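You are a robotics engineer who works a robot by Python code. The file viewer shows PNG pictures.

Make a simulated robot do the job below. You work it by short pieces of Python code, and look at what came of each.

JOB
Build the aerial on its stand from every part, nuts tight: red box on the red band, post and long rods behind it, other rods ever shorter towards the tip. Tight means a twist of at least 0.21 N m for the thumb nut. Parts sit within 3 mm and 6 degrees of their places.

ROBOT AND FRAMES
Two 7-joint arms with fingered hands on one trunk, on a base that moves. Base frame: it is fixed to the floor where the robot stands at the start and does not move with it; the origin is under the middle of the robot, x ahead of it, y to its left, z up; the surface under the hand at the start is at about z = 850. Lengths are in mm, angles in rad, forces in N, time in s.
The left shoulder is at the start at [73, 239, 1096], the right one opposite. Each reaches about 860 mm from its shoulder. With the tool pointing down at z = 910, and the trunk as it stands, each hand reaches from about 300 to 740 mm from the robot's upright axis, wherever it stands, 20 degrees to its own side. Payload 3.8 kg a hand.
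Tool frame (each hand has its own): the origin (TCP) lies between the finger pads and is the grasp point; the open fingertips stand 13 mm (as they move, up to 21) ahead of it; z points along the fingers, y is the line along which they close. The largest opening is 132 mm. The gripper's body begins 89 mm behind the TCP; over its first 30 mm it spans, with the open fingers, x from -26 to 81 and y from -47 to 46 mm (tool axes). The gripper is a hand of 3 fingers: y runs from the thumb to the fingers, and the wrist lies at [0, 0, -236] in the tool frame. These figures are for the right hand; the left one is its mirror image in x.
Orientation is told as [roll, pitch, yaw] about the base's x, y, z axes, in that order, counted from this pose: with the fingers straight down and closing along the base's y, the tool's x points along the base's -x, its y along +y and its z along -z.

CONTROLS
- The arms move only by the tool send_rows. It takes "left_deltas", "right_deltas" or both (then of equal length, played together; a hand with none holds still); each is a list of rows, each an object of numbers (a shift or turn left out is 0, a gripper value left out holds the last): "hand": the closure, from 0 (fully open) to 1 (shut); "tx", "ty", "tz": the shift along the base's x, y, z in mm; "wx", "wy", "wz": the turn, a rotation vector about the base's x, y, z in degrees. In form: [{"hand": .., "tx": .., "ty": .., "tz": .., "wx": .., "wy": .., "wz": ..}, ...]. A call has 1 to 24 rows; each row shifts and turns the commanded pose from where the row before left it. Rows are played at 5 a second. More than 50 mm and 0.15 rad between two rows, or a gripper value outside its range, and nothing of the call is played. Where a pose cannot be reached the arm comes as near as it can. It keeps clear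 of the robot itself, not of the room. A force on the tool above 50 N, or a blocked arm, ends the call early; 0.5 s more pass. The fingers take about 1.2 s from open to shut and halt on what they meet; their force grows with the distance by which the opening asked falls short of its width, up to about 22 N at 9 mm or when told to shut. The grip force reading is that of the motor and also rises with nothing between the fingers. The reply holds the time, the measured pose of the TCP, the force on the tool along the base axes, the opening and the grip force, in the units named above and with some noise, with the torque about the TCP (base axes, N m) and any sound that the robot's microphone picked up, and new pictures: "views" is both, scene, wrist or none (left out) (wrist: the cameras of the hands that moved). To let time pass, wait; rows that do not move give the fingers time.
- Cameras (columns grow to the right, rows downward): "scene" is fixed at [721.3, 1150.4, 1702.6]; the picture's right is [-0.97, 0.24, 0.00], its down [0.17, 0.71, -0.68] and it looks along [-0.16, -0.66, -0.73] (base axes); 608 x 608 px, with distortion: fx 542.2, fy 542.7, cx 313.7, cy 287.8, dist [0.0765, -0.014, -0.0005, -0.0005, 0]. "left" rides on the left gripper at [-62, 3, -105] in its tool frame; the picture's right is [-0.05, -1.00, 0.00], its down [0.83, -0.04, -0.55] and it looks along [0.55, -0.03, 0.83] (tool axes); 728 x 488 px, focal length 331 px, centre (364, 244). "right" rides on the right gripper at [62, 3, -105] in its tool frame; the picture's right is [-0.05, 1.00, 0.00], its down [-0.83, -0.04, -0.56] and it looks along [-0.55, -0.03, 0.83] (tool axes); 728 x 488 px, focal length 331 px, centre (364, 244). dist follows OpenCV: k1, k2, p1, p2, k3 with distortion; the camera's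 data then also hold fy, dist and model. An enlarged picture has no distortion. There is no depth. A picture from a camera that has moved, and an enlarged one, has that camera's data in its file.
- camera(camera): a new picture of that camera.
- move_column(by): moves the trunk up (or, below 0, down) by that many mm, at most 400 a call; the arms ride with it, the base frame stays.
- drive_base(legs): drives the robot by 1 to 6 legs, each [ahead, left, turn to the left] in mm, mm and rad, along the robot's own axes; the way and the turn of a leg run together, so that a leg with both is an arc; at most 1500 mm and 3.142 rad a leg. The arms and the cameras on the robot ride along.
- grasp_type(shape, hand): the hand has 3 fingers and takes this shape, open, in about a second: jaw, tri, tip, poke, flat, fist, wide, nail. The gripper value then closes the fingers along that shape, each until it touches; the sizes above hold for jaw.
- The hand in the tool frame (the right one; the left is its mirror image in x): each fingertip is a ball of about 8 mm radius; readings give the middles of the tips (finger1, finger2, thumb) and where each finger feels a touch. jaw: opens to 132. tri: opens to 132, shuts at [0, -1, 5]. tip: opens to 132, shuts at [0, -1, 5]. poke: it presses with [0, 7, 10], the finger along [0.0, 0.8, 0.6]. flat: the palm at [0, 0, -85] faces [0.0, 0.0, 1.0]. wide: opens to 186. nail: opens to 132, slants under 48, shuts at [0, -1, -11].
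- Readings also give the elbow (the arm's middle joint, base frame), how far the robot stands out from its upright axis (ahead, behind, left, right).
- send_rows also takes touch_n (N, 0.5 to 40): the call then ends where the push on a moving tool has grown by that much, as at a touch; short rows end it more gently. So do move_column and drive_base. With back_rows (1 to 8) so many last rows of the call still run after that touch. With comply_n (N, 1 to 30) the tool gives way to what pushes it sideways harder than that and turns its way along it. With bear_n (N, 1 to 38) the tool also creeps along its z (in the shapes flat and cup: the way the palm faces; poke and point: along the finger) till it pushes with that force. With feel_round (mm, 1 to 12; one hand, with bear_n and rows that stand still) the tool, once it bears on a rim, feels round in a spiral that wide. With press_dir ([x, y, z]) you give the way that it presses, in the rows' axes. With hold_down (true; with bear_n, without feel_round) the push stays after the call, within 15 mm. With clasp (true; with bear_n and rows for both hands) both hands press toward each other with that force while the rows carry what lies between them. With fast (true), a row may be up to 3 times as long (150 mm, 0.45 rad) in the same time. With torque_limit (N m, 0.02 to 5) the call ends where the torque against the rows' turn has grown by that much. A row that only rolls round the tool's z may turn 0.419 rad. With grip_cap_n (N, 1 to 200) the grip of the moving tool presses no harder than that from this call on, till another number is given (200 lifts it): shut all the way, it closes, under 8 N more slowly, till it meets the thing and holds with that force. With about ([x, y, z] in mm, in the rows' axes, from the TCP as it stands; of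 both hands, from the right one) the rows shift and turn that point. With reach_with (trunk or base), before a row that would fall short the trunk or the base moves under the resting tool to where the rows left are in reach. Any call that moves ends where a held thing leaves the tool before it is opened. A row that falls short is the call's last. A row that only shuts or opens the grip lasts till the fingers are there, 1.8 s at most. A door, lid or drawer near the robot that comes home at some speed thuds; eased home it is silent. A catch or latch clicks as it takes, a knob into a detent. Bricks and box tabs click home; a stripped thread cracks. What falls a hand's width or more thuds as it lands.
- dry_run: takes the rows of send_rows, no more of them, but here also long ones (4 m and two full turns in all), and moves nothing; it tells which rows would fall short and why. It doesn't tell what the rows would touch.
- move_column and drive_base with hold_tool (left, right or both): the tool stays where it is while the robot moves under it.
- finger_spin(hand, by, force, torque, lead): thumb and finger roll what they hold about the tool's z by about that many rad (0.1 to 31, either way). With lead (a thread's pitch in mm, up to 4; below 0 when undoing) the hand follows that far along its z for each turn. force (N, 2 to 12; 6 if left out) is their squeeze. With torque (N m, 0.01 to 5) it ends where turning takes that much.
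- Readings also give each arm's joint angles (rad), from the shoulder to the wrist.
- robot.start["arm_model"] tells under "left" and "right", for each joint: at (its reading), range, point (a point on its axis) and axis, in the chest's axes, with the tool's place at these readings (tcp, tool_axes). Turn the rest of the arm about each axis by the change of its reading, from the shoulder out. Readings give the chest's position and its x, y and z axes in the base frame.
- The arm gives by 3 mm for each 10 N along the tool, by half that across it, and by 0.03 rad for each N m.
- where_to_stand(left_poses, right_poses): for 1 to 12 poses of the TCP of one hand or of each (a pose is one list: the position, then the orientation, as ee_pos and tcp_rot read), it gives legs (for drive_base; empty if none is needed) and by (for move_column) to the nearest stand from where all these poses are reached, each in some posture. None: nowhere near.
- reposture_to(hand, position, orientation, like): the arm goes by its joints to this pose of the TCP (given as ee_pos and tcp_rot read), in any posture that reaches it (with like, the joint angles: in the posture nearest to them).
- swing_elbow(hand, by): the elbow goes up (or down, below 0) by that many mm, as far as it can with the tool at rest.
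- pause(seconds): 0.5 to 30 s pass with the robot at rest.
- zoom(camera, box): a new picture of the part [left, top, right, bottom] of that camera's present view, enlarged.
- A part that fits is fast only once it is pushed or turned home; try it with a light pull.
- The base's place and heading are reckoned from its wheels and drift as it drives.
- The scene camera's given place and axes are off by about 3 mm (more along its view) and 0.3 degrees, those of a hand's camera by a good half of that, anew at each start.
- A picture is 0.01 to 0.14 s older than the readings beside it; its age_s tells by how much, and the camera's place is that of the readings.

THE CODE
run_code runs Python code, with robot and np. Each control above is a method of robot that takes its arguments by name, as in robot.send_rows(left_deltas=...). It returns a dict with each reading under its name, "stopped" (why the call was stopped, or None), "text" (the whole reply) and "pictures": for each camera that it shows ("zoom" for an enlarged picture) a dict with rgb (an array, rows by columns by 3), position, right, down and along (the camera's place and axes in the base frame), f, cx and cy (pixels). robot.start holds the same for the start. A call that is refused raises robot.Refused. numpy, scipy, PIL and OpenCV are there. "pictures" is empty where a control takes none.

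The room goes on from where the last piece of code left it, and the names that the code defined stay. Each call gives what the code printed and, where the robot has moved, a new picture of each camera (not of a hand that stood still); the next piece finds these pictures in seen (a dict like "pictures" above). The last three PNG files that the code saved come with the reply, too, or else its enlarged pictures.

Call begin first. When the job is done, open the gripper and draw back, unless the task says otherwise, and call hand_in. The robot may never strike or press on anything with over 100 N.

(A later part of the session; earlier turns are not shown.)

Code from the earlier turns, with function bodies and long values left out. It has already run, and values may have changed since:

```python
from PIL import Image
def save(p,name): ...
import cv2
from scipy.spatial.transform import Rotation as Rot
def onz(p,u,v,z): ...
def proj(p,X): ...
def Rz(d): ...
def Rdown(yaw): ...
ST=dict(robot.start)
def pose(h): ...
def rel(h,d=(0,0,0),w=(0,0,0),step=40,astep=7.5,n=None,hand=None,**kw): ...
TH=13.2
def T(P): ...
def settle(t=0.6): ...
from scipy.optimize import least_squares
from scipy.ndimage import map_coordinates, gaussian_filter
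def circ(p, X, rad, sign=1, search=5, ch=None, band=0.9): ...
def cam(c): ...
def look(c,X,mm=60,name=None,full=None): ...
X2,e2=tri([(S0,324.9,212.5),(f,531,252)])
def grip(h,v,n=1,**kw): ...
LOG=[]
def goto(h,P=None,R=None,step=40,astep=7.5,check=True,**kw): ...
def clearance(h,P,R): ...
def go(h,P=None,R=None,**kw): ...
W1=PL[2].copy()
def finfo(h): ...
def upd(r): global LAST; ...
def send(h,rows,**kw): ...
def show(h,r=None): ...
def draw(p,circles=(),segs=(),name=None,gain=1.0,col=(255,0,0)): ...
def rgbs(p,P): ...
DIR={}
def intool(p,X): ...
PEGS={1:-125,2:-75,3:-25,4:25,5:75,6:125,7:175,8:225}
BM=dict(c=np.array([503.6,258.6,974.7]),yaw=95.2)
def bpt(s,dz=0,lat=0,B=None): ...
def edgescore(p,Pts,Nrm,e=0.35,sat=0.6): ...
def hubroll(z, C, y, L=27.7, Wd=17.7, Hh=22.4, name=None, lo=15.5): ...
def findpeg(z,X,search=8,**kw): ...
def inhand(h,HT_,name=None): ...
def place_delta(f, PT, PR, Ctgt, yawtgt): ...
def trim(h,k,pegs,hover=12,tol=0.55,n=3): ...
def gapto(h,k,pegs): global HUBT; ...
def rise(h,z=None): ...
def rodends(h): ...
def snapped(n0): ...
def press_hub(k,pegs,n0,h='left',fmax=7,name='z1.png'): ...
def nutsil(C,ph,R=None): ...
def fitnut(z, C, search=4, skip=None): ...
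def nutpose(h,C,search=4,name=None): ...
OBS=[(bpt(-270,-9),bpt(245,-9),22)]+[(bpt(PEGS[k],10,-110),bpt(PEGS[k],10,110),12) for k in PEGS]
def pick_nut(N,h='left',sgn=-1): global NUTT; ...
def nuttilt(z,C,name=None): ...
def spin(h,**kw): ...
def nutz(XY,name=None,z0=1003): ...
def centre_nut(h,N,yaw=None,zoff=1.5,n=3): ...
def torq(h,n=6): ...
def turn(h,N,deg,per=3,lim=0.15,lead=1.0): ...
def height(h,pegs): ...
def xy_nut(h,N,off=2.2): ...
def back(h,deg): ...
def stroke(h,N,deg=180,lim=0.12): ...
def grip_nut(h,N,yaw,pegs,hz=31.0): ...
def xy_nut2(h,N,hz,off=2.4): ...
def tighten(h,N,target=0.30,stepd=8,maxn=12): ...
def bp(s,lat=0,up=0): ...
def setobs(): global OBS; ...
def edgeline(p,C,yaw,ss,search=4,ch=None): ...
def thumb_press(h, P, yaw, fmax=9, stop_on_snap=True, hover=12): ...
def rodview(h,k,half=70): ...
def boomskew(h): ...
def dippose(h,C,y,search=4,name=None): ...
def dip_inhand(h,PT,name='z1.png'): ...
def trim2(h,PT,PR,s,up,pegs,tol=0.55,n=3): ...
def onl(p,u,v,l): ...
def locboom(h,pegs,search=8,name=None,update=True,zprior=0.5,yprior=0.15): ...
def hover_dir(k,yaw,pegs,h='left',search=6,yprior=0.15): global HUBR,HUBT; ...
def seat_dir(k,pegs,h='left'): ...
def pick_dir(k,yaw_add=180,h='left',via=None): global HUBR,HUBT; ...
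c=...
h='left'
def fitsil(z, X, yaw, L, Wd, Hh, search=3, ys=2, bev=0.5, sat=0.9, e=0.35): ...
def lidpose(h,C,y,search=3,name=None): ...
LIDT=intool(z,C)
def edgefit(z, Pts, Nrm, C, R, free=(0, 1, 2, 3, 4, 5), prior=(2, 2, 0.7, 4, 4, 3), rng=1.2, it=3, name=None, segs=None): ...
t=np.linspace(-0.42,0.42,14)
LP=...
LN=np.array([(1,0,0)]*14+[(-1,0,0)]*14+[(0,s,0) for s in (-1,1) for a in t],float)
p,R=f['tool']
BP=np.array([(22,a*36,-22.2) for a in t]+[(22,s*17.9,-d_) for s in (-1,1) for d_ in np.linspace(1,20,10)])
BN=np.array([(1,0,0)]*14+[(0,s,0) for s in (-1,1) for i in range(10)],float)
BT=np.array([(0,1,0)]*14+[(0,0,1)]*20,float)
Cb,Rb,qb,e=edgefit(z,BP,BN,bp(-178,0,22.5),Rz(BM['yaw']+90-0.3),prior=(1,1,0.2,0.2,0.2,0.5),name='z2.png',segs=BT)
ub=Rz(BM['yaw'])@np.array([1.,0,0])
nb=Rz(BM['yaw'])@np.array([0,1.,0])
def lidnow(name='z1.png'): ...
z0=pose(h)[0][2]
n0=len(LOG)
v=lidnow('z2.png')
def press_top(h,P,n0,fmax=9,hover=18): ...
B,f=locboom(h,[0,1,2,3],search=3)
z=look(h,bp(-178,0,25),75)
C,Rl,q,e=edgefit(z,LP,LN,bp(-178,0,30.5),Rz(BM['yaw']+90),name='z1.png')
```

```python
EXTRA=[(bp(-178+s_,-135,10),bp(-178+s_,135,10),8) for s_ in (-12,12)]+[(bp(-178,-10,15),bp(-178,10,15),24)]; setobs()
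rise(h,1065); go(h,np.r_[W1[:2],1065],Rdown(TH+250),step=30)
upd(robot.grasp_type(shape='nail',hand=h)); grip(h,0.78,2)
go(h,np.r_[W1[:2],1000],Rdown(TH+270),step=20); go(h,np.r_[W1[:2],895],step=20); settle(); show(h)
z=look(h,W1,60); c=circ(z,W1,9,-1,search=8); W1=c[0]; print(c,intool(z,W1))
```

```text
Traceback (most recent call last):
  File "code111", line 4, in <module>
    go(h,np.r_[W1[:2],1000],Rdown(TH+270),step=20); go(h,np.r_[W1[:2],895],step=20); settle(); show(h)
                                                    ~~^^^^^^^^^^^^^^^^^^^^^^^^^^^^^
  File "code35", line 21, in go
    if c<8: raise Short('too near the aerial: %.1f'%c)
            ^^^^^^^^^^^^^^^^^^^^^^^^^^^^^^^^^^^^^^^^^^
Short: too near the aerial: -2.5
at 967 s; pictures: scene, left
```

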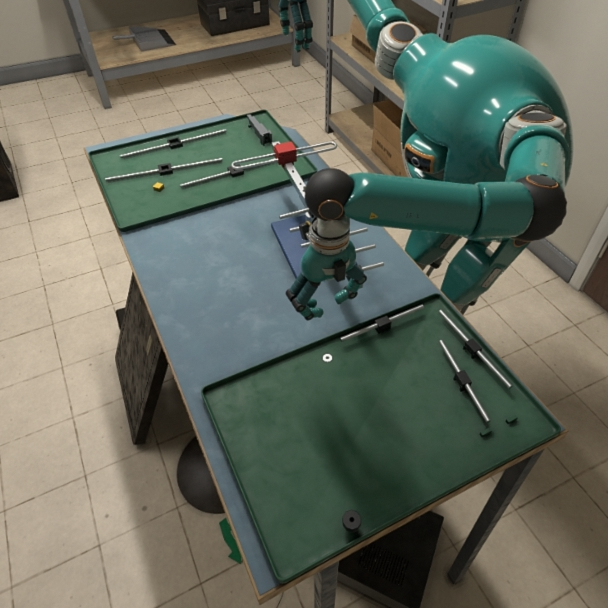

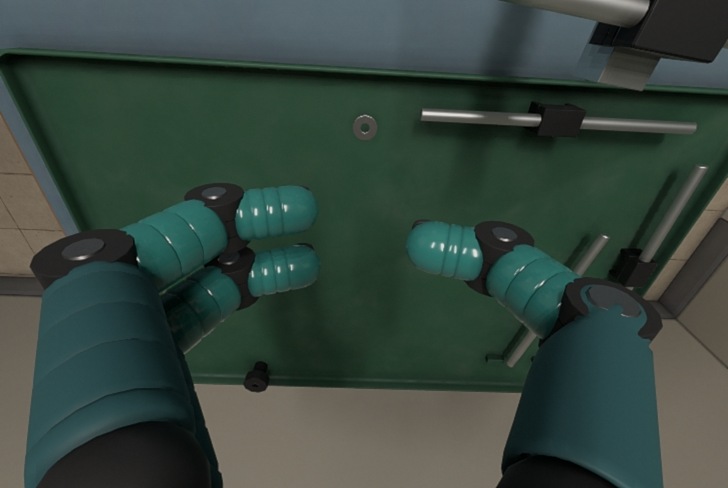

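```python
RL={k:200-12*(k-1) for k in PEGS}
def setobs():
    global OBS
    OBS=[(bp(-250,0,-9),bp(240,0,-9),14)]+[(bp(PEGS[k],-RL[k]/2,10),bp(PEGS[k],RL[k]/2,10),5) for k in PEGS]+[(bp(PEGS[k],-8,7),bp(PEGS[k],8,7),12) for k in PEGS]+[(bp(s,0,0),bp(s,0,15),15) for s in (-50,50)]+EXTRA
setobs()
z=look(h,W1,80); c=circ(z,W1,9,-1,search=8); W1=c[0]; print(c)
print(clearance(h,np.r_[W1[:2],851],Rdown(285)))
go(h,np.r_[W1[:2],890],Rdown(285),step=8,touch_n=3); settle(); show(h)
z=look(h,W1,60); c=circ(z,W1,9,-1,search=3); W1=c[0]; print(c,intool(z,W1)); look('scene',W1+[0,-40,100],200,'z1.png');
```

```text
(array([547.85, 570.95, 854.75]), np.float64(8.942769275596607), 0.029459735404039122, 0.8373487830094228)
10.633042789209973
left pos [548.4 571.8 891.2] rpy [  0.1   0.1 -75.3] F [-0.28 -0.34  0.31] T [-0.01, 0.01, 0.03] gap 30.1 gf 0.1
(array([548.42, 570.81, 854.75]), np.float64(8.976213850501338), 0.02981534015196452, 0.7807163000090868) [-0.83  0.22 36.63]
at 972 s; pictures: scene, left, z1.png
```

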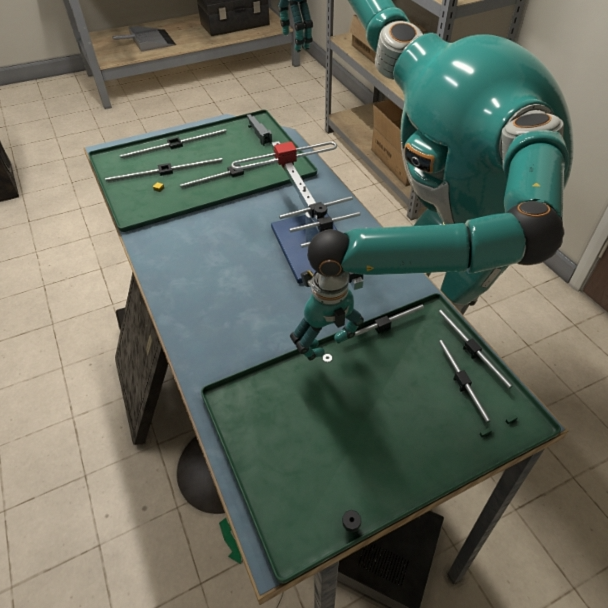

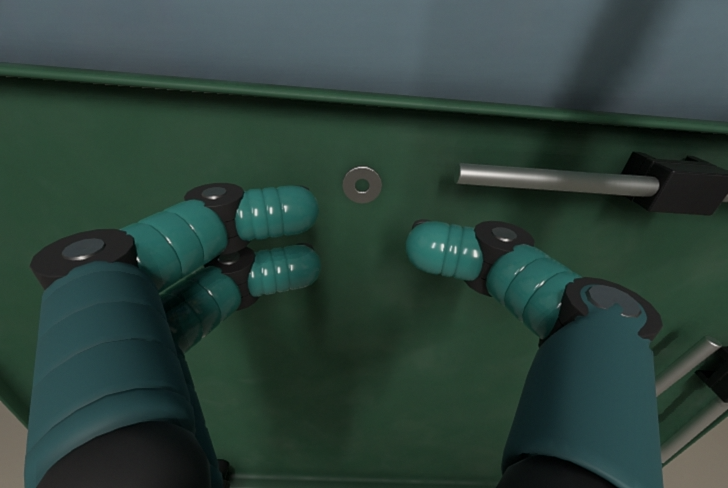

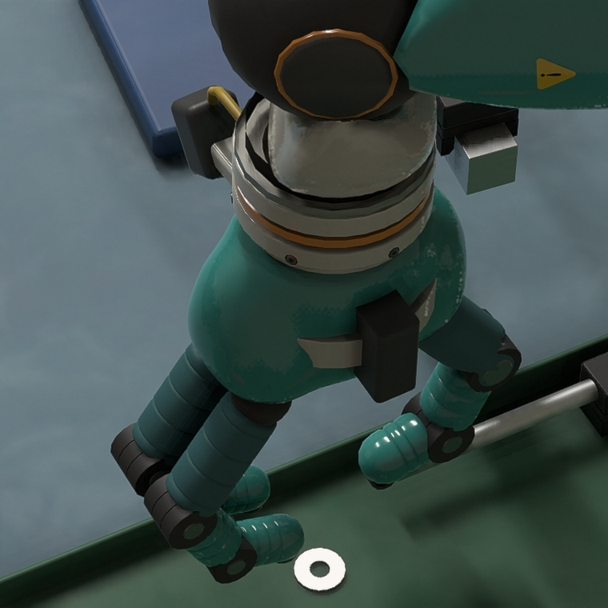

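```python
f=cam(h)
for uv in ((460,173),(540,180),(620,185)): print(intool(f,onz(f,*uv,870.9)), onz(f,*uv,870.9))
print(intool(f,onz(f,300,103,863)),intool(f,onz(f,100,78,863)))
```

```text
[-15.37 -38.21  20.4 ] [514.89 547.01 870.9 ]
[-14.1  -71.16  20.34] [482.69 539.92 870.9 ]
[ -13.65 -104.55   20.28] [450.26 531.93 870.9 ]
[-36.75  25.4   28.39] [-41.49  97.28  28.51]
at 972 s; pictures: none, as the robot has not moved
```

```python
import inspect
r=robot.camera(camera='left'); 
from PIL import Image
Image.fromarray(r['pictures']['left']['rgb']).save('a.png')
r=robot.camera(camera='scene'); 
Image.fromarray(r['pictures']['scene']['rgb']).save('b.png')
print(DIR)
```

```text
{1: (array([278.04, 617.43, 875.6 ]), np.float64(104.24597066463187)), 2: (array([423.07, 520.53, 875.6 ]), np.float64(11.313269722069805)), 3: (array([327.43, 677.76, 875.6 ]), np.float64(93.34897485556523)), 4: (array([399.92, 673.26, 875.6 ]), np.float64(98.6976281699742)), 5: (array([443.99, 704.21, 875.6 ]), np.float64(109.31527088718957)), 6: (array([690.65, 785.12, 875.6 ]), np.float64(95.13801566997648)), 7: (array([626.06, 729.44, 875.6 ]), np.float64(101.80718931208253)), 8: (array([651.65, 590.24, 875.6 ]), np.float64(175.09674623248617))}
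at 972 s; pictures: a.png, b.png
```

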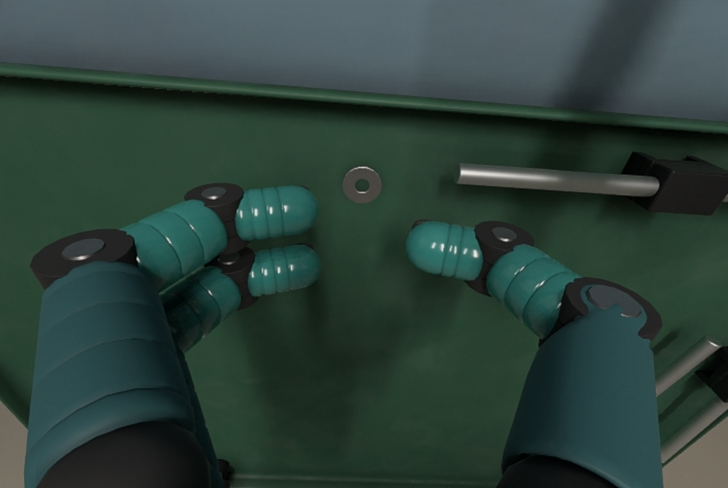

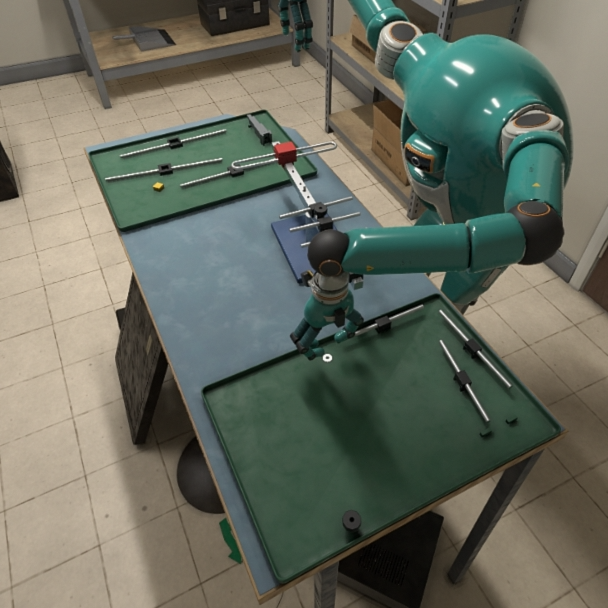

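```python
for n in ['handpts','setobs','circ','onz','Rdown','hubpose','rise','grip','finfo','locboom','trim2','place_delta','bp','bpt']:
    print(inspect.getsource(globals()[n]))
h='left'; f=cam(h)
e=onz(f,(459,174),871); e2=onz(f,(655,185),871); print(e,e2, 'rim',onz(f,(100,75),865),onz(f,(600,117),865))
show(h); finfo(h)
```

```text
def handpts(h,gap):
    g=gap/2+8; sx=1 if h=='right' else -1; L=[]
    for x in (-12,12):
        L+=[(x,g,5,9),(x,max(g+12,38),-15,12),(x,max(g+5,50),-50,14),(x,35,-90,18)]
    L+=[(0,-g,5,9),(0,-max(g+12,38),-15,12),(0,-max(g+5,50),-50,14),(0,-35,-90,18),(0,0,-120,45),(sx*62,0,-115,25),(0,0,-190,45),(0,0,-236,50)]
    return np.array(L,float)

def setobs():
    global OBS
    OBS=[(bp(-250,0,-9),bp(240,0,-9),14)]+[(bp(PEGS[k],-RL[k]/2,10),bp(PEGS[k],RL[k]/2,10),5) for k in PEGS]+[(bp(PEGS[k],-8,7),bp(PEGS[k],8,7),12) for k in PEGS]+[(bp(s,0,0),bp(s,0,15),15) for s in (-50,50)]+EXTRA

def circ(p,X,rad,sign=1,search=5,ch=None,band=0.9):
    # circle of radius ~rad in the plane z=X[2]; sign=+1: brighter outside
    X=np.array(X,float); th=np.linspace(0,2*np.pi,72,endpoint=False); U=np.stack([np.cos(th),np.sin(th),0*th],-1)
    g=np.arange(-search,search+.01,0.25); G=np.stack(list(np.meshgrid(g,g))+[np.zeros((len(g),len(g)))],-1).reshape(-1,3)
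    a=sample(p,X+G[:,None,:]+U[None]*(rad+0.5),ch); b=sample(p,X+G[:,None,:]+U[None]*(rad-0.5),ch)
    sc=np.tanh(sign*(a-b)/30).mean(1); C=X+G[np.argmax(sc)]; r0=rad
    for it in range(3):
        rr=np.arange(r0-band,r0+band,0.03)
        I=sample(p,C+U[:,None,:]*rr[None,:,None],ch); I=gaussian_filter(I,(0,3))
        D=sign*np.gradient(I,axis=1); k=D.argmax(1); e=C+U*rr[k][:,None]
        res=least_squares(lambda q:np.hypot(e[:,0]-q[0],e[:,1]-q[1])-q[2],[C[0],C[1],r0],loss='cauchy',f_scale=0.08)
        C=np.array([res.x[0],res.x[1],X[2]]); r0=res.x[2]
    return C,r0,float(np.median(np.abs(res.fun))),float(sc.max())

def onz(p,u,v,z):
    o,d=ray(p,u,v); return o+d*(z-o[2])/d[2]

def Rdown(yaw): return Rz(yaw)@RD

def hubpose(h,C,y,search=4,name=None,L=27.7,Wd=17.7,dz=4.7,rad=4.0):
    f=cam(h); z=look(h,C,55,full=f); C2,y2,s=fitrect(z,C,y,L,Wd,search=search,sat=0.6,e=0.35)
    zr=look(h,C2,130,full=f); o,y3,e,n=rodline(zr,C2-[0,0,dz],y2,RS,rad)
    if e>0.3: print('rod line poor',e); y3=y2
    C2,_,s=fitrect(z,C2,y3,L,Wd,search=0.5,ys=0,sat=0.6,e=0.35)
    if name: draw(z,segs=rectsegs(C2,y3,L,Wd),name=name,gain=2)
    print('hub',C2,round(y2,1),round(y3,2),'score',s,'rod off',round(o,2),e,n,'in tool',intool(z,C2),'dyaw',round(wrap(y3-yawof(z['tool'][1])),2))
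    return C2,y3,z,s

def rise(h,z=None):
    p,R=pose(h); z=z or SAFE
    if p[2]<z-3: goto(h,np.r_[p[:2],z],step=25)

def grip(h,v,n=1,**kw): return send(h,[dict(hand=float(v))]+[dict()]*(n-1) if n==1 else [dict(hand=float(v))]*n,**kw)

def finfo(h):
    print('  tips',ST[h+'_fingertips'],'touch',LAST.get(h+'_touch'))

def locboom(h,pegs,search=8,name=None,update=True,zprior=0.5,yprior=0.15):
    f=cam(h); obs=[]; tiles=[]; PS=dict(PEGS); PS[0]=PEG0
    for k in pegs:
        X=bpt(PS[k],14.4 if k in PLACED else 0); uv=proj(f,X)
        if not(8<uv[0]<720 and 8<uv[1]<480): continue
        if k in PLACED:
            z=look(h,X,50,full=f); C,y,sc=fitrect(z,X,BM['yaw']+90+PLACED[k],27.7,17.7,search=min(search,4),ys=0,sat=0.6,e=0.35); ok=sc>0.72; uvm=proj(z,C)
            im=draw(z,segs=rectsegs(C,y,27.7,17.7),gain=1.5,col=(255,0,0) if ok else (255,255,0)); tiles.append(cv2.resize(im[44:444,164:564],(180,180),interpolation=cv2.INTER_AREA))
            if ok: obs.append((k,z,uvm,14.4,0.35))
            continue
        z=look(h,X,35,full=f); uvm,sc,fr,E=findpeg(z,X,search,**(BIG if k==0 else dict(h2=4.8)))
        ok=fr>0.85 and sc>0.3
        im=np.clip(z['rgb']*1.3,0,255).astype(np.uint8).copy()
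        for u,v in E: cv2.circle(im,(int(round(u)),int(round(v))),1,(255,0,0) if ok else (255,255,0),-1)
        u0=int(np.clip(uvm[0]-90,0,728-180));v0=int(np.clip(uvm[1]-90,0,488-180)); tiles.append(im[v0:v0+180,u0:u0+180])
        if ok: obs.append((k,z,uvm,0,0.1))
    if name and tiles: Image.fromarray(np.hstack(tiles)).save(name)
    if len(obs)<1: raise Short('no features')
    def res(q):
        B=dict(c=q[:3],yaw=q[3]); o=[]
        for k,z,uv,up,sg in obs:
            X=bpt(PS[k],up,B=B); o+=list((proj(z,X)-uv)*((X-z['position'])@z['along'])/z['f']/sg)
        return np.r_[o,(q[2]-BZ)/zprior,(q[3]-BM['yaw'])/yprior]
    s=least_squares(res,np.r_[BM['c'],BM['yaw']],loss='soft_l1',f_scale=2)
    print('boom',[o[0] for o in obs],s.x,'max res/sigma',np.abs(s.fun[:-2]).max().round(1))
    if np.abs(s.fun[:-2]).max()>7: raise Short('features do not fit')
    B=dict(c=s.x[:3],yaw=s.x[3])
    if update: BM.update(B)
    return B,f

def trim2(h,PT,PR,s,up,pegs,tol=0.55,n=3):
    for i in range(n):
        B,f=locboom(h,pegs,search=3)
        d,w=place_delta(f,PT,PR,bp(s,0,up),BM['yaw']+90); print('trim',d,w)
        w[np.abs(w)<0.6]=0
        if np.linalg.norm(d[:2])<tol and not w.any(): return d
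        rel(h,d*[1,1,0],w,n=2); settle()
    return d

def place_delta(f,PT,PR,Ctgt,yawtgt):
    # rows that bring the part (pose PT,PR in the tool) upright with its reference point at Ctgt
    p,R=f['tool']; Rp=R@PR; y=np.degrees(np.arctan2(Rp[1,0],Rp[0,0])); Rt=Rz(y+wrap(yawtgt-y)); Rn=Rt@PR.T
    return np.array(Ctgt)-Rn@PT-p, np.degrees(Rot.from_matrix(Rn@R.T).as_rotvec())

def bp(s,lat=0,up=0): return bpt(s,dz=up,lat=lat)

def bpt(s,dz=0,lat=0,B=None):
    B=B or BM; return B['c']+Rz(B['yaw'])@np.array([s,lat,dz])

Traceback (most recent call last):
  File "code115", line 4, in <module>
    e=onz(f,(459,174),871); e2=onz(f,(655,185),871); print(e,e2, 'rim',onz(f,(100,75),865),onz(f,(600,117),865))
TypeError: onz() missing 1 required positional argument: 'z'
at 972 s; pictures: none, as the robot has not moved
```

```python
h='left'; f=cam(h)
e=onz(f,459,174,871); e2=onz(f,655,185,871); r1=onz(f,100,75,865); r2=onz(f,600,117,865); print(e,e2, 'rim',r1,r2)
settle(); show(h); finfo(h)
# finger landmarks by picture: thumb joint caps
p,R=pose(h)
for yaw in (265,270,275,280,285):
    Rt=Rdown(yaw); P=np.r_[W1[:2],850.7]
    et=Rt.T@(e-P); e2t=Rt.T@(e2-P); a=Rt.T@(r1-P); b=Rt.T@(r2-P)
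    def xat(a,b,y): return a[0]+(b[0]-a[0])*(y-a[1])/(b[1]-a[1])
    print(yaw,'rod end',et.round(1),'x at -50,-70',round(xat(et,e2t,-50),1),round(xat(et,e2t,-70),1),'rim x at y=25,45,70',[round(xat(a,b,y),1) for y in (25,45,70)])
```

```text
[515.12 547.48 871.  ] [436.73 527.59 871.  ] rim [651.19 554.25 865.  ] [471.89 512.33 865.  ]
left pos [548.4 571.9 891.3] rpy [  0.1   0.1 -75.3] F [ 0.03 -0.33  0.17] T [-0.04, 0.01, 0.0] gap 30.1 gf 0.0
  tips [[-12.8, 22.9, -11.4], [12.1, 23.1, -11.2], [0.4, -23.6, -11.5]] touch None
265 rod end [-26.1 -31.1 -20.3] x at -50,-70 -32.7 -39.7 rim x at y=25,45,70 [np.float64(-33.4), np.float64(-26.8), np.float64(-18.6)]
270 rod end [-23.3 -33.3 -20.3] x at -50,-70 -27.6 -32.6 rim x at y=25,45,70 [np.float64(-34.7), np.float64(-30.1), np.float64(-24.2)]
275 rod end [-20.3 -35.2 -20.3] x at -50,-70 -22.7 -26.0 rim x at y=25,45,70 [np.float64(-36.3), np.float64(-33.5), np.float64(-29.9)]
280 rod end [-17.2 -36.8 -20.3] x at -50,-70 -18.2 -19.6 rim x at y=25,45,70 [np.float64(-38.2), np.float64(-37.1), np.float64(-35.7)]
285 rod end [-13.9 -38.2 -20.3] x at -50,-70 -13.8 -13.5 rim x at y=25,45,70 [np.float64(-40.4), np.float64(-41.0), np.float64(-41.8)]
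at 973 s; pictures: scene
```

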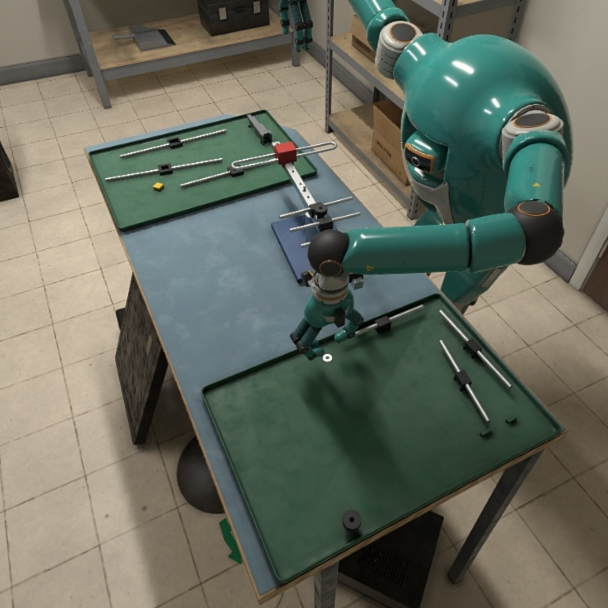

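```python
goto(h,np.r_[W1[:2],891],Rdown(272)); settle()
r=rel(h,(0,0,-22),step=3,touch_n=2); settle(); show(h)
f=cam(h); z=look(h,W1,50,full=f); C,r0,e,sc=circ(z,W1,9,sign=-1,search=3); print(C,r0,e,sc,intool(z,C)); save(z,'z1.png')
```

```text
left pos [547.7 571.1 868.8] rpy [ -0.1  -0.3 -87.8] F [-0.04  0.15  0.09] T [0.05, 0.02, 0.0] gap 30.1 gf 0.0
[548.53 571.56 854.75] 9.049710494680118 0.029780826568070573 0.8394929768921926 [ 0.77  0.49 14.42]
at 977 s; pictures: scene, left, z1.png
```

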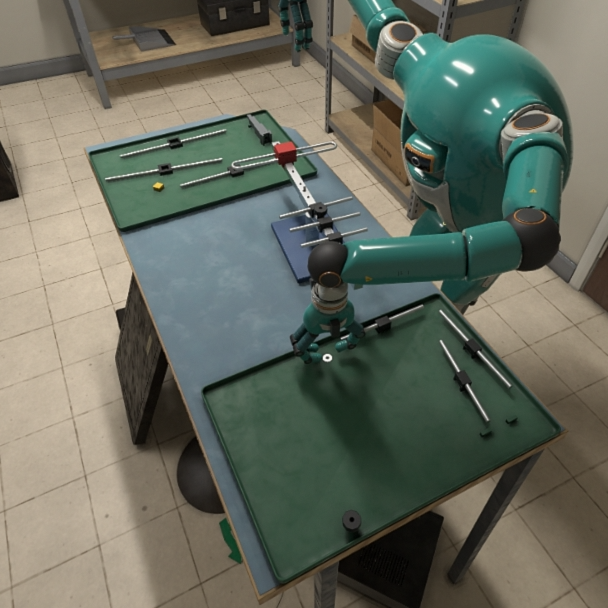

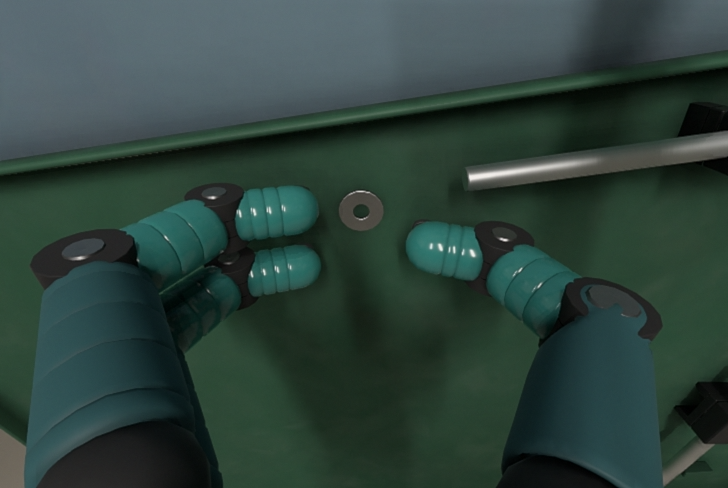

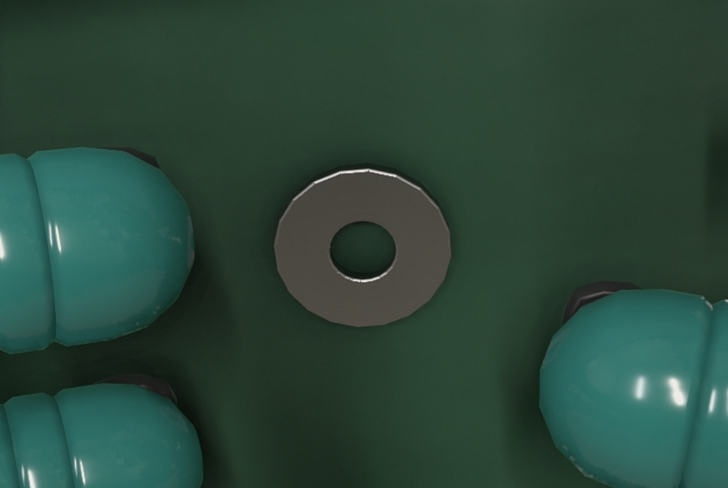

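```python
rel(h,(0.6,0.3,-7),step=3,touch_n=2)
r=rel(h,(0,0,-14),step=1,touch_n=2); show(h); finfo(h)
zt=pose(h)[0][2]
if zt<852.5:
    send(h,[{},{},{}],bear_n=3); show(h)
    send(h,[dict(hand=1.0),{},{},{}],bear_n=3,grip_cap_n=5); show(h); finfo(h)
    rel(h,(0,0,40),step=8); settle(); show(h); finfo(h)
    p,R=pose(h); z=look(h,p+R@[0,0,4.3],50,'z1.png')
```

```text
STOPPED: stopped in row 14 (left hand): the force on the tool changed by as much as was asked; the commanded pose now l
left pos [548.4 570.5 851.6] rpy [ -0.1  -0.3 -87.8] F [0.5 1.  0.8] T [0.02, 0.0, 0.0] gap 29.8 gf 0.0
  tips [[-12.8, 22.9, -11.4], [13.0, 22.0, -10.7], [0.4, -23.6, -11.5]] touch [None, [16.1, 17.4, -3.1], None]
left pos [548.9 570.5 851.5] rpy [  0.   -0.3 -87.8] F [0.21 0.4  2.46] T [0.05, -0.04, 0.0] gap 29.4 gf 0.0
left pos [549.5 570.1 852.1] rpy [ -0.1  -0.3 -87.7] F [-0.01  0.12  3.38] T [0.0, 0.06, 0.0] gap 5.3 gf 4.6
  tips [[-12.0, 9.7, -10.1], [12.4, 9.8, -10.5], [-0.1, -15.2, -10.8]] touch [[-8.7, 5.4, -2.4], [8.4, 5.6, -3.2], [0.9, -10.3, -2.3]]
left pos [547.5 570.6 889.2] rpy [ -0.1  -0.3 -87.9] F [-0.22 -0.02  0.1 ] T [-0.01, -0.04, 0.03] gap 5.2 gf 4.7
  tips [[-12.0, 9.7, -10.1], [12.3, 9.6, -11.2], [-0.1, -15.2, -10.8]] touch [[-7.5, 4.3, -2.8], [7.6, 4.8, -2.9], [0.4, -8.6, -3.7]]
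at 985 s; pictures: scene, left, z1.png
```

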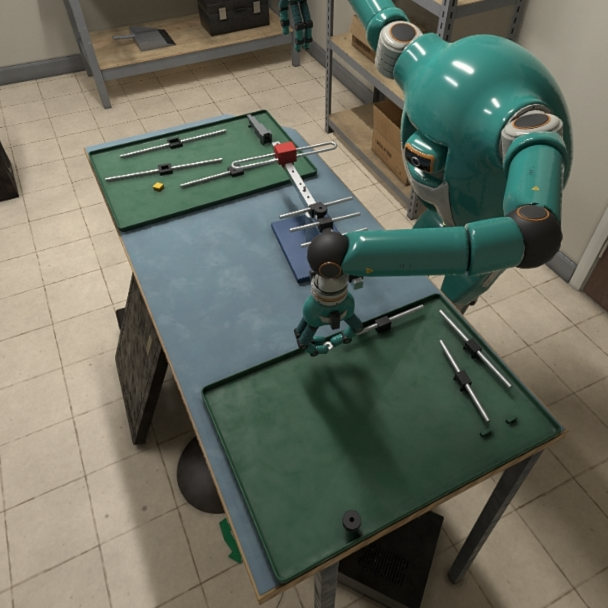

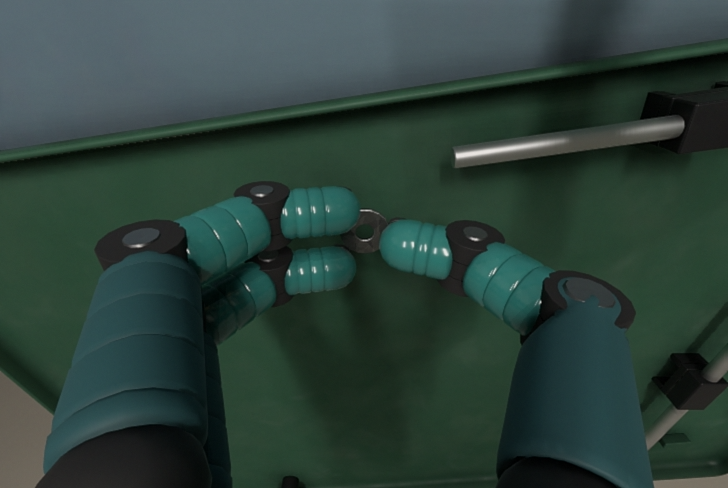

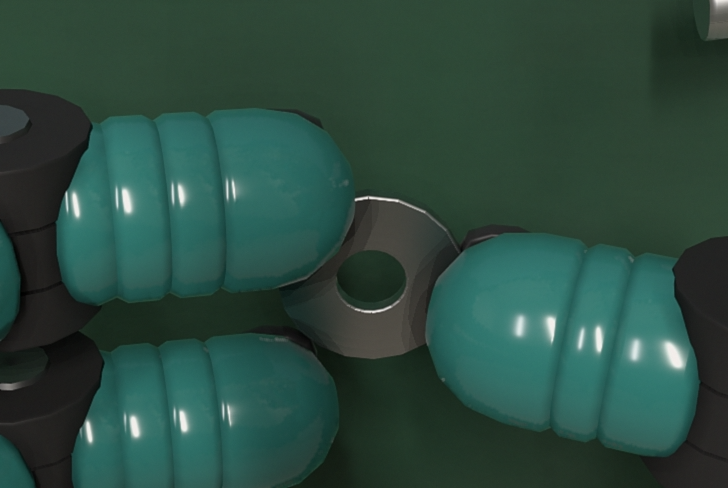

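```python
rise(h,1050); setobs()
S=bp(-50,0,11.5)
go(h,np.r_[S[:2],1050],Rdown(BM['yaw']+180),step=25); settle(); show(h); print(ST[h+'_joint angles'])
go(h,np.r_[S[:2],1012],step=10); settle()
B,f=locboom(h,[0,1,2,3,4],search=6,name='z2.png',yprior=0.5); setobs()
p,R=pose(h); z=look(h,p+[0,0,-12],70,full=f)
C,r0,e,sc=circ(z,p+[0,0,3.8],3.5,sign=1,search=3,band=0.5); print(C,r0,e,sc,intool(z,C))
print('stud in tool',intool(z,bp(-50,0,11.5)))
draw(z,pts=[bp(-50,0,11.5),bp(-50,0,0),C],name='z1.png') if 'pts' in inspect.signature(draw).parameters else save(z,'z1.png')
```

```text
left pos [ 506.4  209.2 1049.1] rpy [ -0.1   0.1 -82.7] F [ 0.16  0.07 -0.12] T [-0.04, -0.02, 0.01] gap 5.4 gf 4.8
[2.297, 0.754, -1.283, 1.599, 1.951, -1.709, 1.281]
Traceback (most recent call last):
  File "code119", line 4, in <module>
    go(h,np.r_[S[:2],1012],step=10); settle()
    ~~^^^^^^^^^^^^^^^^^^^^^^^^^^^^^
  File "code35", line 21, in go
    if c<8: raise Short('too near the aerial: %.1f'%c)
            ^^^^^^^^^^^^^^^^^^^^^^^^^^^^^^^^^^^^^^^^^^
Short: too near the aerial: -2.7
at 991 s; pictures: scene, left
```

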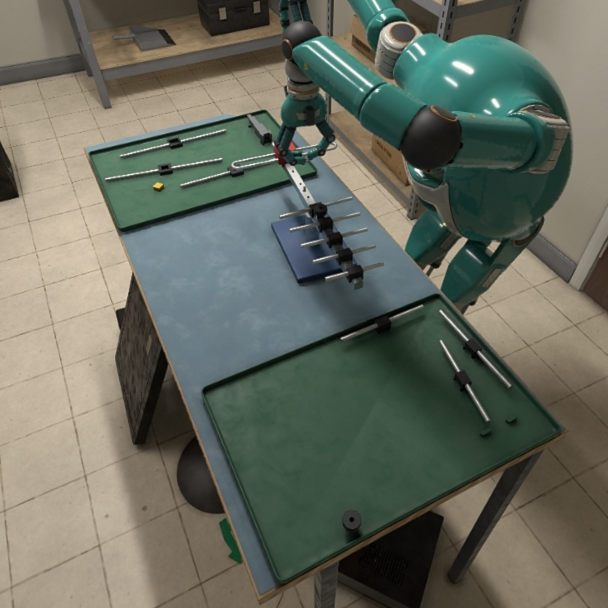

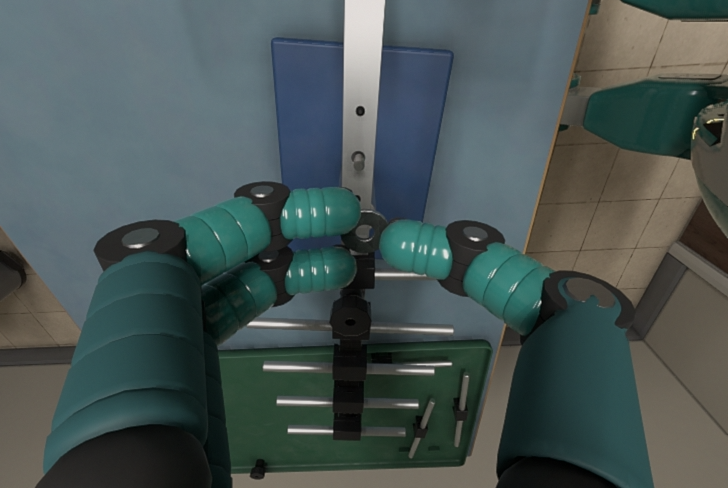

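```python
goto(h,np.r_[S[:2],1012],step=8,touch_n=2); settle()
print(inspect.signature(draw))
p,R=pose(h); f=cam(h); z=look(h,p+[0,0,-12],70,full=f)
C,r0,e,sc=circ(z,p+[0,0,3.8],3.5,sign=1,search=3,band=0.5); print(C,r0,e,sc,intool(z,C))
print('stud in tool',intool(z,bp(-50,0,11.5)),proj(z,bp(-50,0,11.5)),proj(z,C))
save(z,'z1.png')
B,f=locboom(h,[2,6,7,8],search=6,name='z2.png',yprior=0.5,update=False)
```

```text
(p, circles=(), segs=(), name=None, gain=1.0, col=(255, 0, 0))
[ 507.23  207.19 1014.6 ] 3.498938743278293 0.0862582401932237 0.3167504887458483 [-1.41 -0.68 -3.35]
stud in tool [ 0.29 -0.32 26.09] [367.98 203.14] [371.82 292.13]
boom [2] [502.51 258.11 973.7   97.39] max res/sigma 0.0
at 993 s; pictures: scene, left, z1.png, z2.png
```

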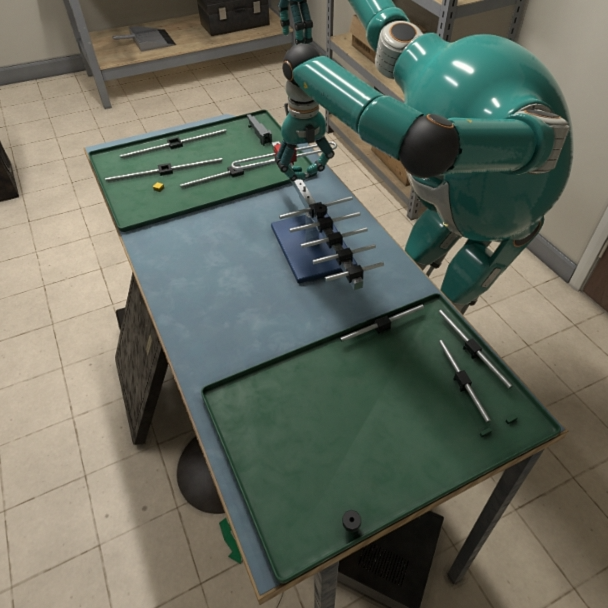

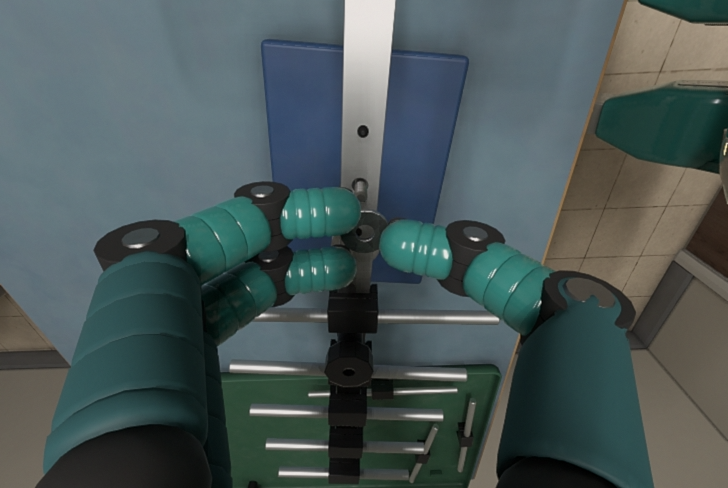

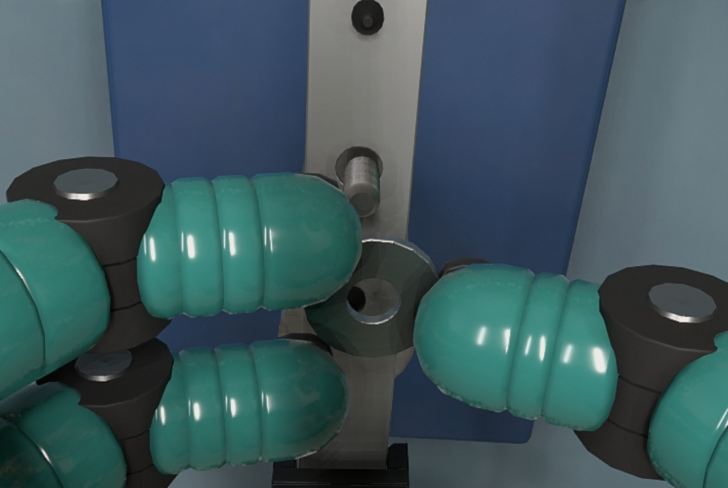

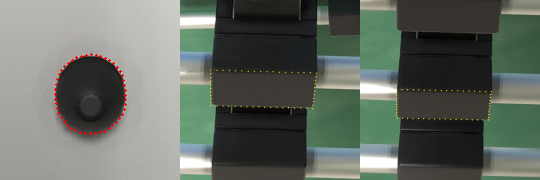

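```python
zz=look(h,p+[0,0,-6],40,full=f)
best=[]
for up in (2.5,3.3,4.3):
    Cw=onz(z,373.8,299.5,z['tcp']['left'][0][2]+up); print(up,intool(z,Cw))
St=onz(z,362,204,BM['c'][2]+11.5); print('stud',St,intool(z,St),'by peg',intool(z,bpt(-50,11.5,B=B)))
Cw=onz(z,373.8,299.5,z['tool'][0][2]+3.3)
im=draw(zz,circles=[(Cw,9),(Cw,3.5),(St,3),(St-[0,0,11.5],3)],gain=1.6,name='z1.png')
```

```text
2.5 [ 0.48 -1.05 -2.05]
3.3 [-0.01 -1.02 -2.85]
4.3 [-0.63 -0.98 -3.85]
stud [508.29 209.25 985.16] [ 0.48  0.6  26.09] by peg [-0.31  1.15 26.05]
at 993 s; pictures: z1.png
```

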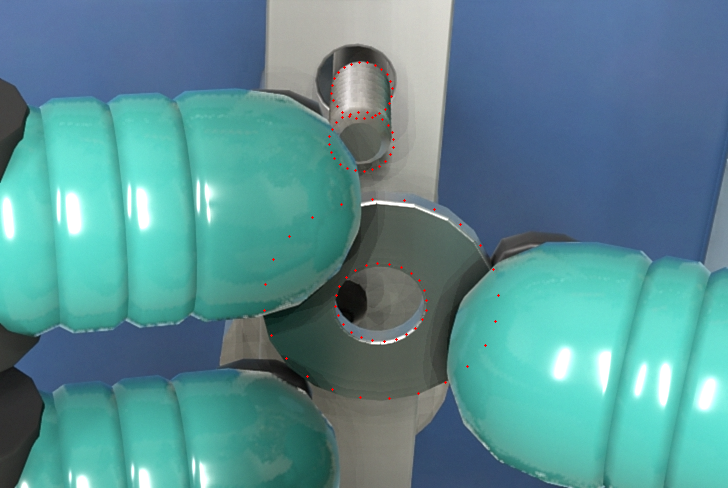

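```python
p,R=pose(h); d=R@np.array([0.2,1.4,0]); rel(h,(d[0],d[1],0),n=2)
rel(h,(0,0,-23),step=3,touch_n=2); settle(); show(h)
p,R=pose(h); f=cam(h); zz=look(h,p+[0,0,0],35,full=f)
Cw=zz['tool'][0]+zz['tool'][1]@np.array([0,-1.02,-2.85]); St2=np.r_[Cw[:2],985.2]
print(Cw,proj(zz,St2))
im=draw(zz,circles=[(Cw,9),(Cw,3.5),(St2,2.4),(St2-[0,0,11.5],3)],gain=1.6,name='z1.png')
```

```text
left pos [509.1 209.  988.4] rpy [  0.1   0.1 -82.4] F [-0.11  0.27 -0.2 ] T [0.0, -0.03, 0.0] gap 5.4 gf 4.8
[507.99 209.3  992.08] [378.1  227.83]
at 996 s; pictures: scene, left, z1.png
```

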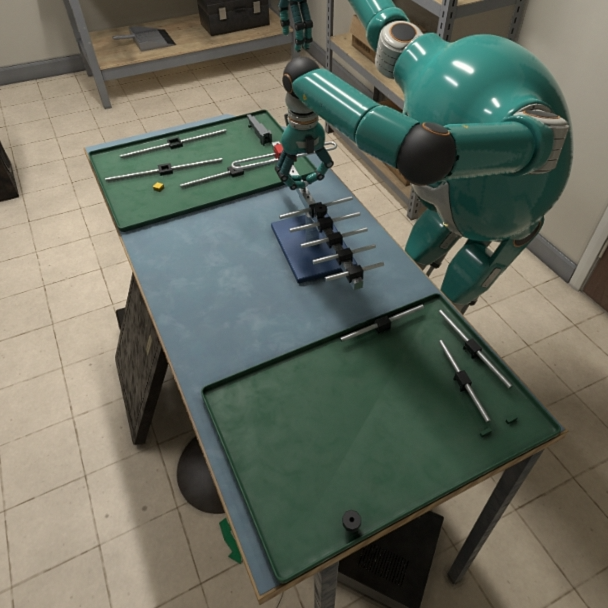

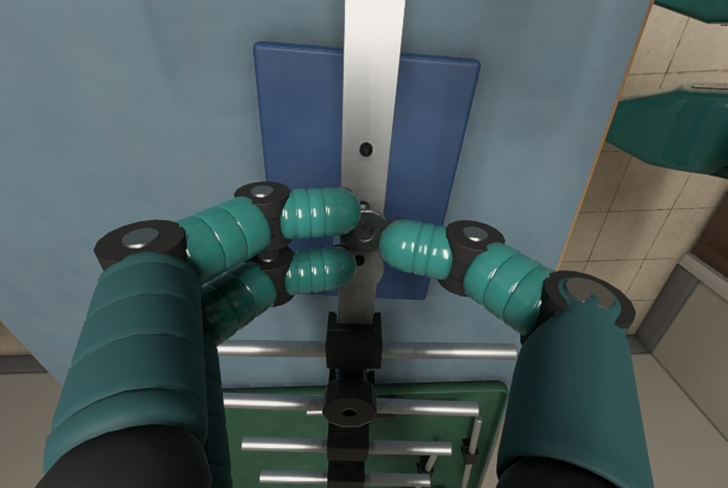

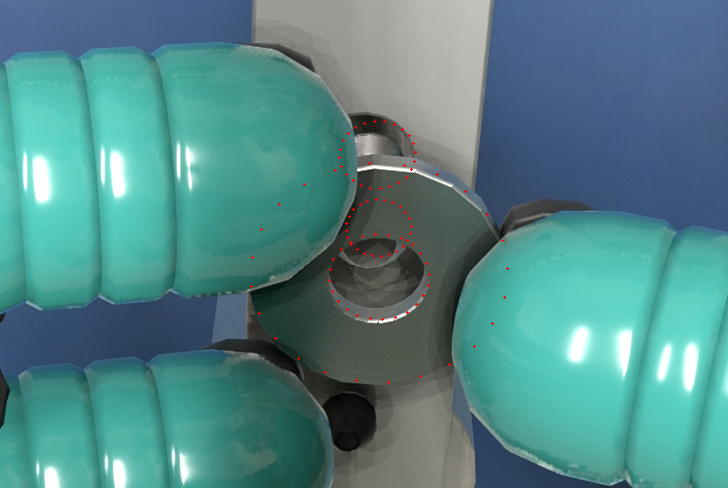

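```python
p,R=pose(h); d=R@np.array([0.0,0.6,0]); rel(h,(d[0],d[1],0),n=1)
r=rel(h,(0,0,-9),step=1,touch_n=1.5); settle(); show(h); finfo(h)
p,R=pose(h); zz=look(h,p,35); draw(zz,gain=1.5,name='z1.png');
```

```text
STOPPED: stopped in row 7 (left hand): the force on the tool changed by as much as was asked; the commanded pose now li
left pos [510.  207.9 983.6] rpy [  0.1   0.  -82.4] F [0.38 0.27 0.1 ] T [-0.03, 0.01, 0.01] gap 5.5 gf 5.4
  tips [[-11.7, 9.6, -11.4], [12.3, 9.6, -11.2], [-0.1, -15.2, -10.8]] touch [[-6.8, 3.7, -3.3], [7.9, 3.7, -3.3], [0.3, -9.3, -3.1]]
at 999 s; pictures: scene, left, z1.png
```

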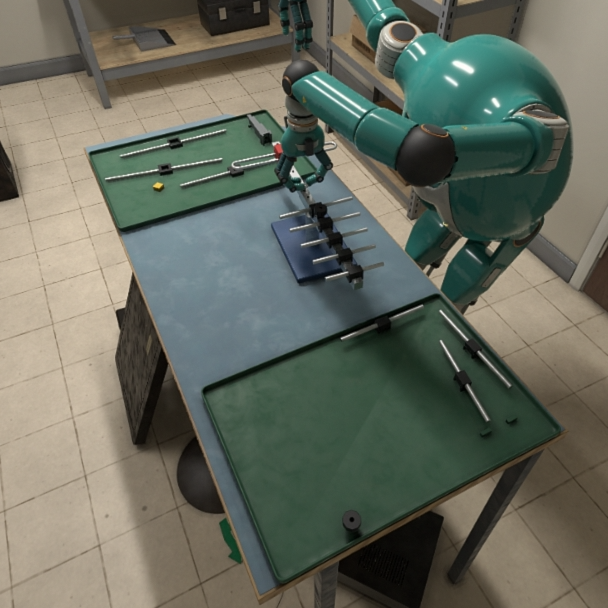

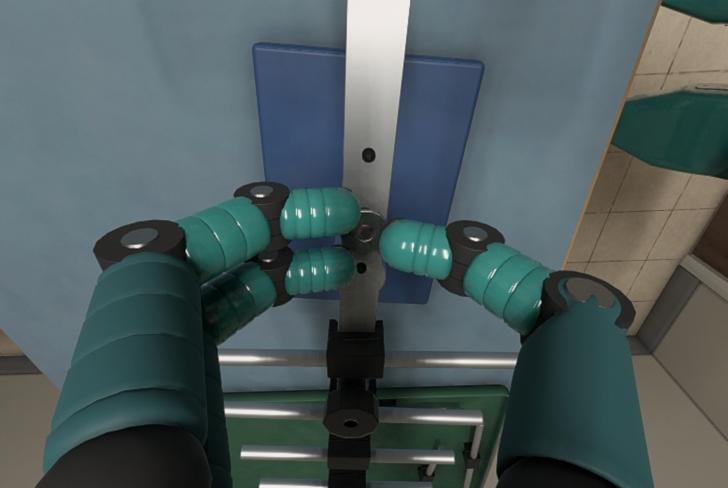

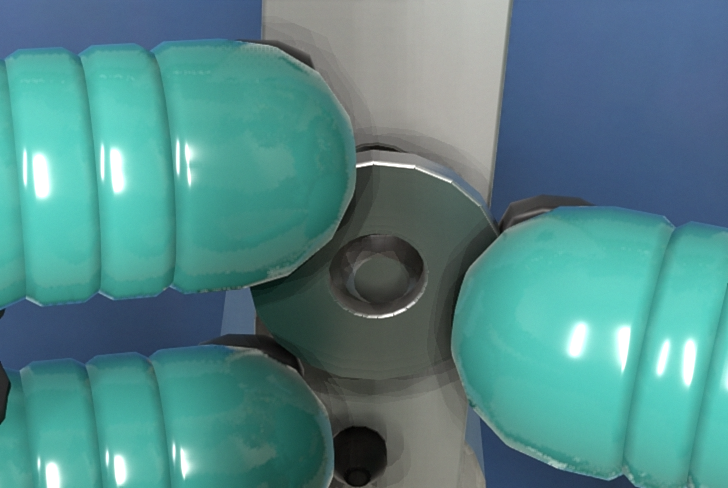

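```python
p,R=pose(h); d=R@np.array([0.6,-0.1,0]); rel(h,(d[0],d[1],0),n=1); settle(); show(h)
r=rel(h,(0,0,-6),step=1,touch_n=2.0); settle(); show(h); finfo(h)
p,R=pose(h); zz=look(h,p,35); draw(zz,gain=1.5,name='z1.png');
```

```text
left pos [510.1 210.4 983.3] rpy [  0.1   0.  -82.4] F [ 0.45  0.13 -0.16] T [0.02, 0.04, 0.01] gap 5.5 gf 4.8
STOPPED: stopped in row 4 (left hand): the force on the tool changed by as much as was asked; the commanded pose now li
left pos [508.9 209.2 981.6] rpy [  0.1   0.  -82.4] F [-0.58  0.14 -0.25] T [-0.02, 0.0, 0.01] gap 5.5 gf 4.7
  tips [[-13.2, 10.3, -9.8], [12.0, 10.6, -9.6], [0.1, -13.3, -12.3]] touch [[-7.2, 4.2, -3.0], [7.1, 5.0, -3.0], [0.5, -9.5, -3.5]]
at 1002 s; pictures: scene, z1.png
```

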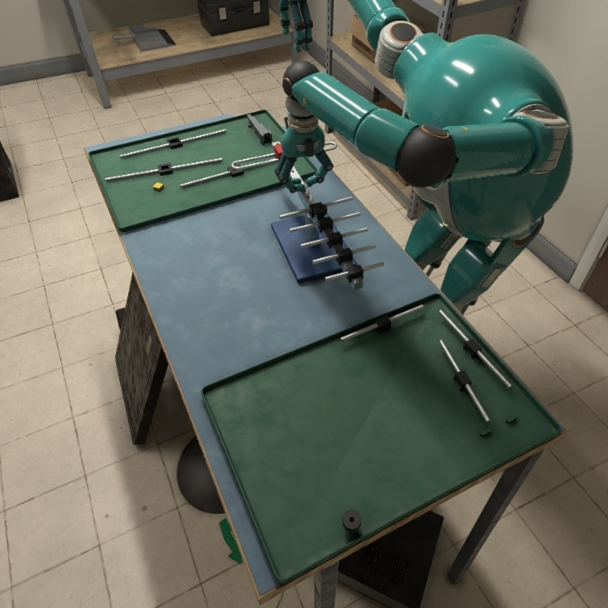

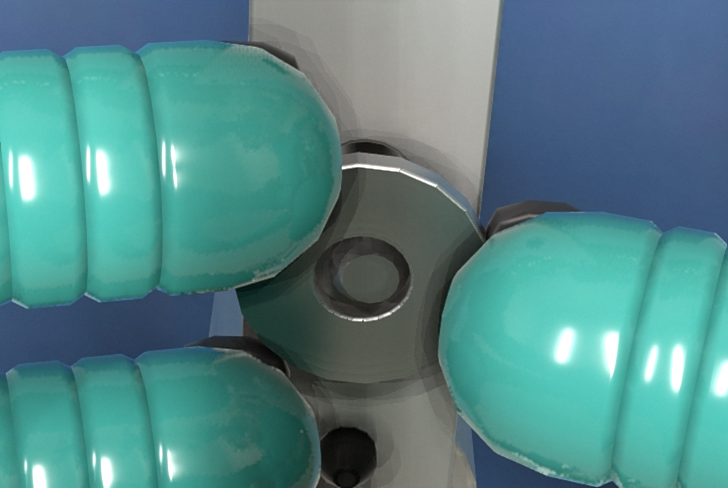

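```python
rel(h,(-0.5,0,0),n=1)
for i in range(7):
    r=send(h,[dict(tz=-0.6),dict(tz=-0.6),{},{},{}]); show(h)
    F=np.array(r[h+'_mean force'])
    if F[2]>1.5 or pose(h)[0][2]<974.8: break
    if np.hypot(*F[:2])>0.6: rel(h,np.r_[F[:2]/np.hypot(*F[:2])*0.35,0],n=1)
finfo(h); p,R=pose(h); zz=look(h,p,35); draw(zz,gain=1.5,name='z1.png');
```

```text
left pos [509.1 210.3 981.6] rpy [  0.1   0.  -82.4] F [-0.11 -0.13 -0.06] T [0.0, 0.02, 0.0] gap 5.5 gf 4.7
left pos [509.8 210.6 981. ] rpy [  0.1   0.  -82.4] F [-0.12  0.02  0.46] T [0.03, -0.04, -0.01] gap 5.5 gf 5.2
left pos [509.4 209.  977.9] rpy [  0.1   0.  -82.4] F [-0.12 -0.34  0.02] T [0.01, 0.03, 0.0] gap 5.5 gf 4.6
left pos [509.4 210.4 977.4] rpy [  0.1   0.  -82.4] F [-0.19 -0.26 -0.39] T [0.0, 0.02, -0.01] gap 5.3 gf 5.0
left pos [509.5 210.3 976.4] rpy [  0.1   0.  -82.4] F [ 0.35  0.08 -0.43] T [-0.02, -0.02, -0.01] gap 5.3 gf 5.4
left pos [509.3 210.3 975.9] rpy [  0.1   0.  -82.4] F [-0.08  0.01 -0.11] T [0.02, -0.01, 0.0] gap 5.3 gf 4.9
left pos [508.9 210.  974. ] rpy [  0.1   0.  -82.4] F [0.07 0.06 0.48] T [-0.01, 0.02, 0.0] gap 5.3 gf 5.4
  tips [[-11.4, 8.9, -10.2], [12.0, 10.6, -9.6], [0.1, -13.3, -12.3]] touch [[-6.8, 3.9, -3.3], [7.0, 4.0, -3.6], [0.4, -9.4, -3.0]]
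at 1010 s; pictures: scene, left, z1.png
```

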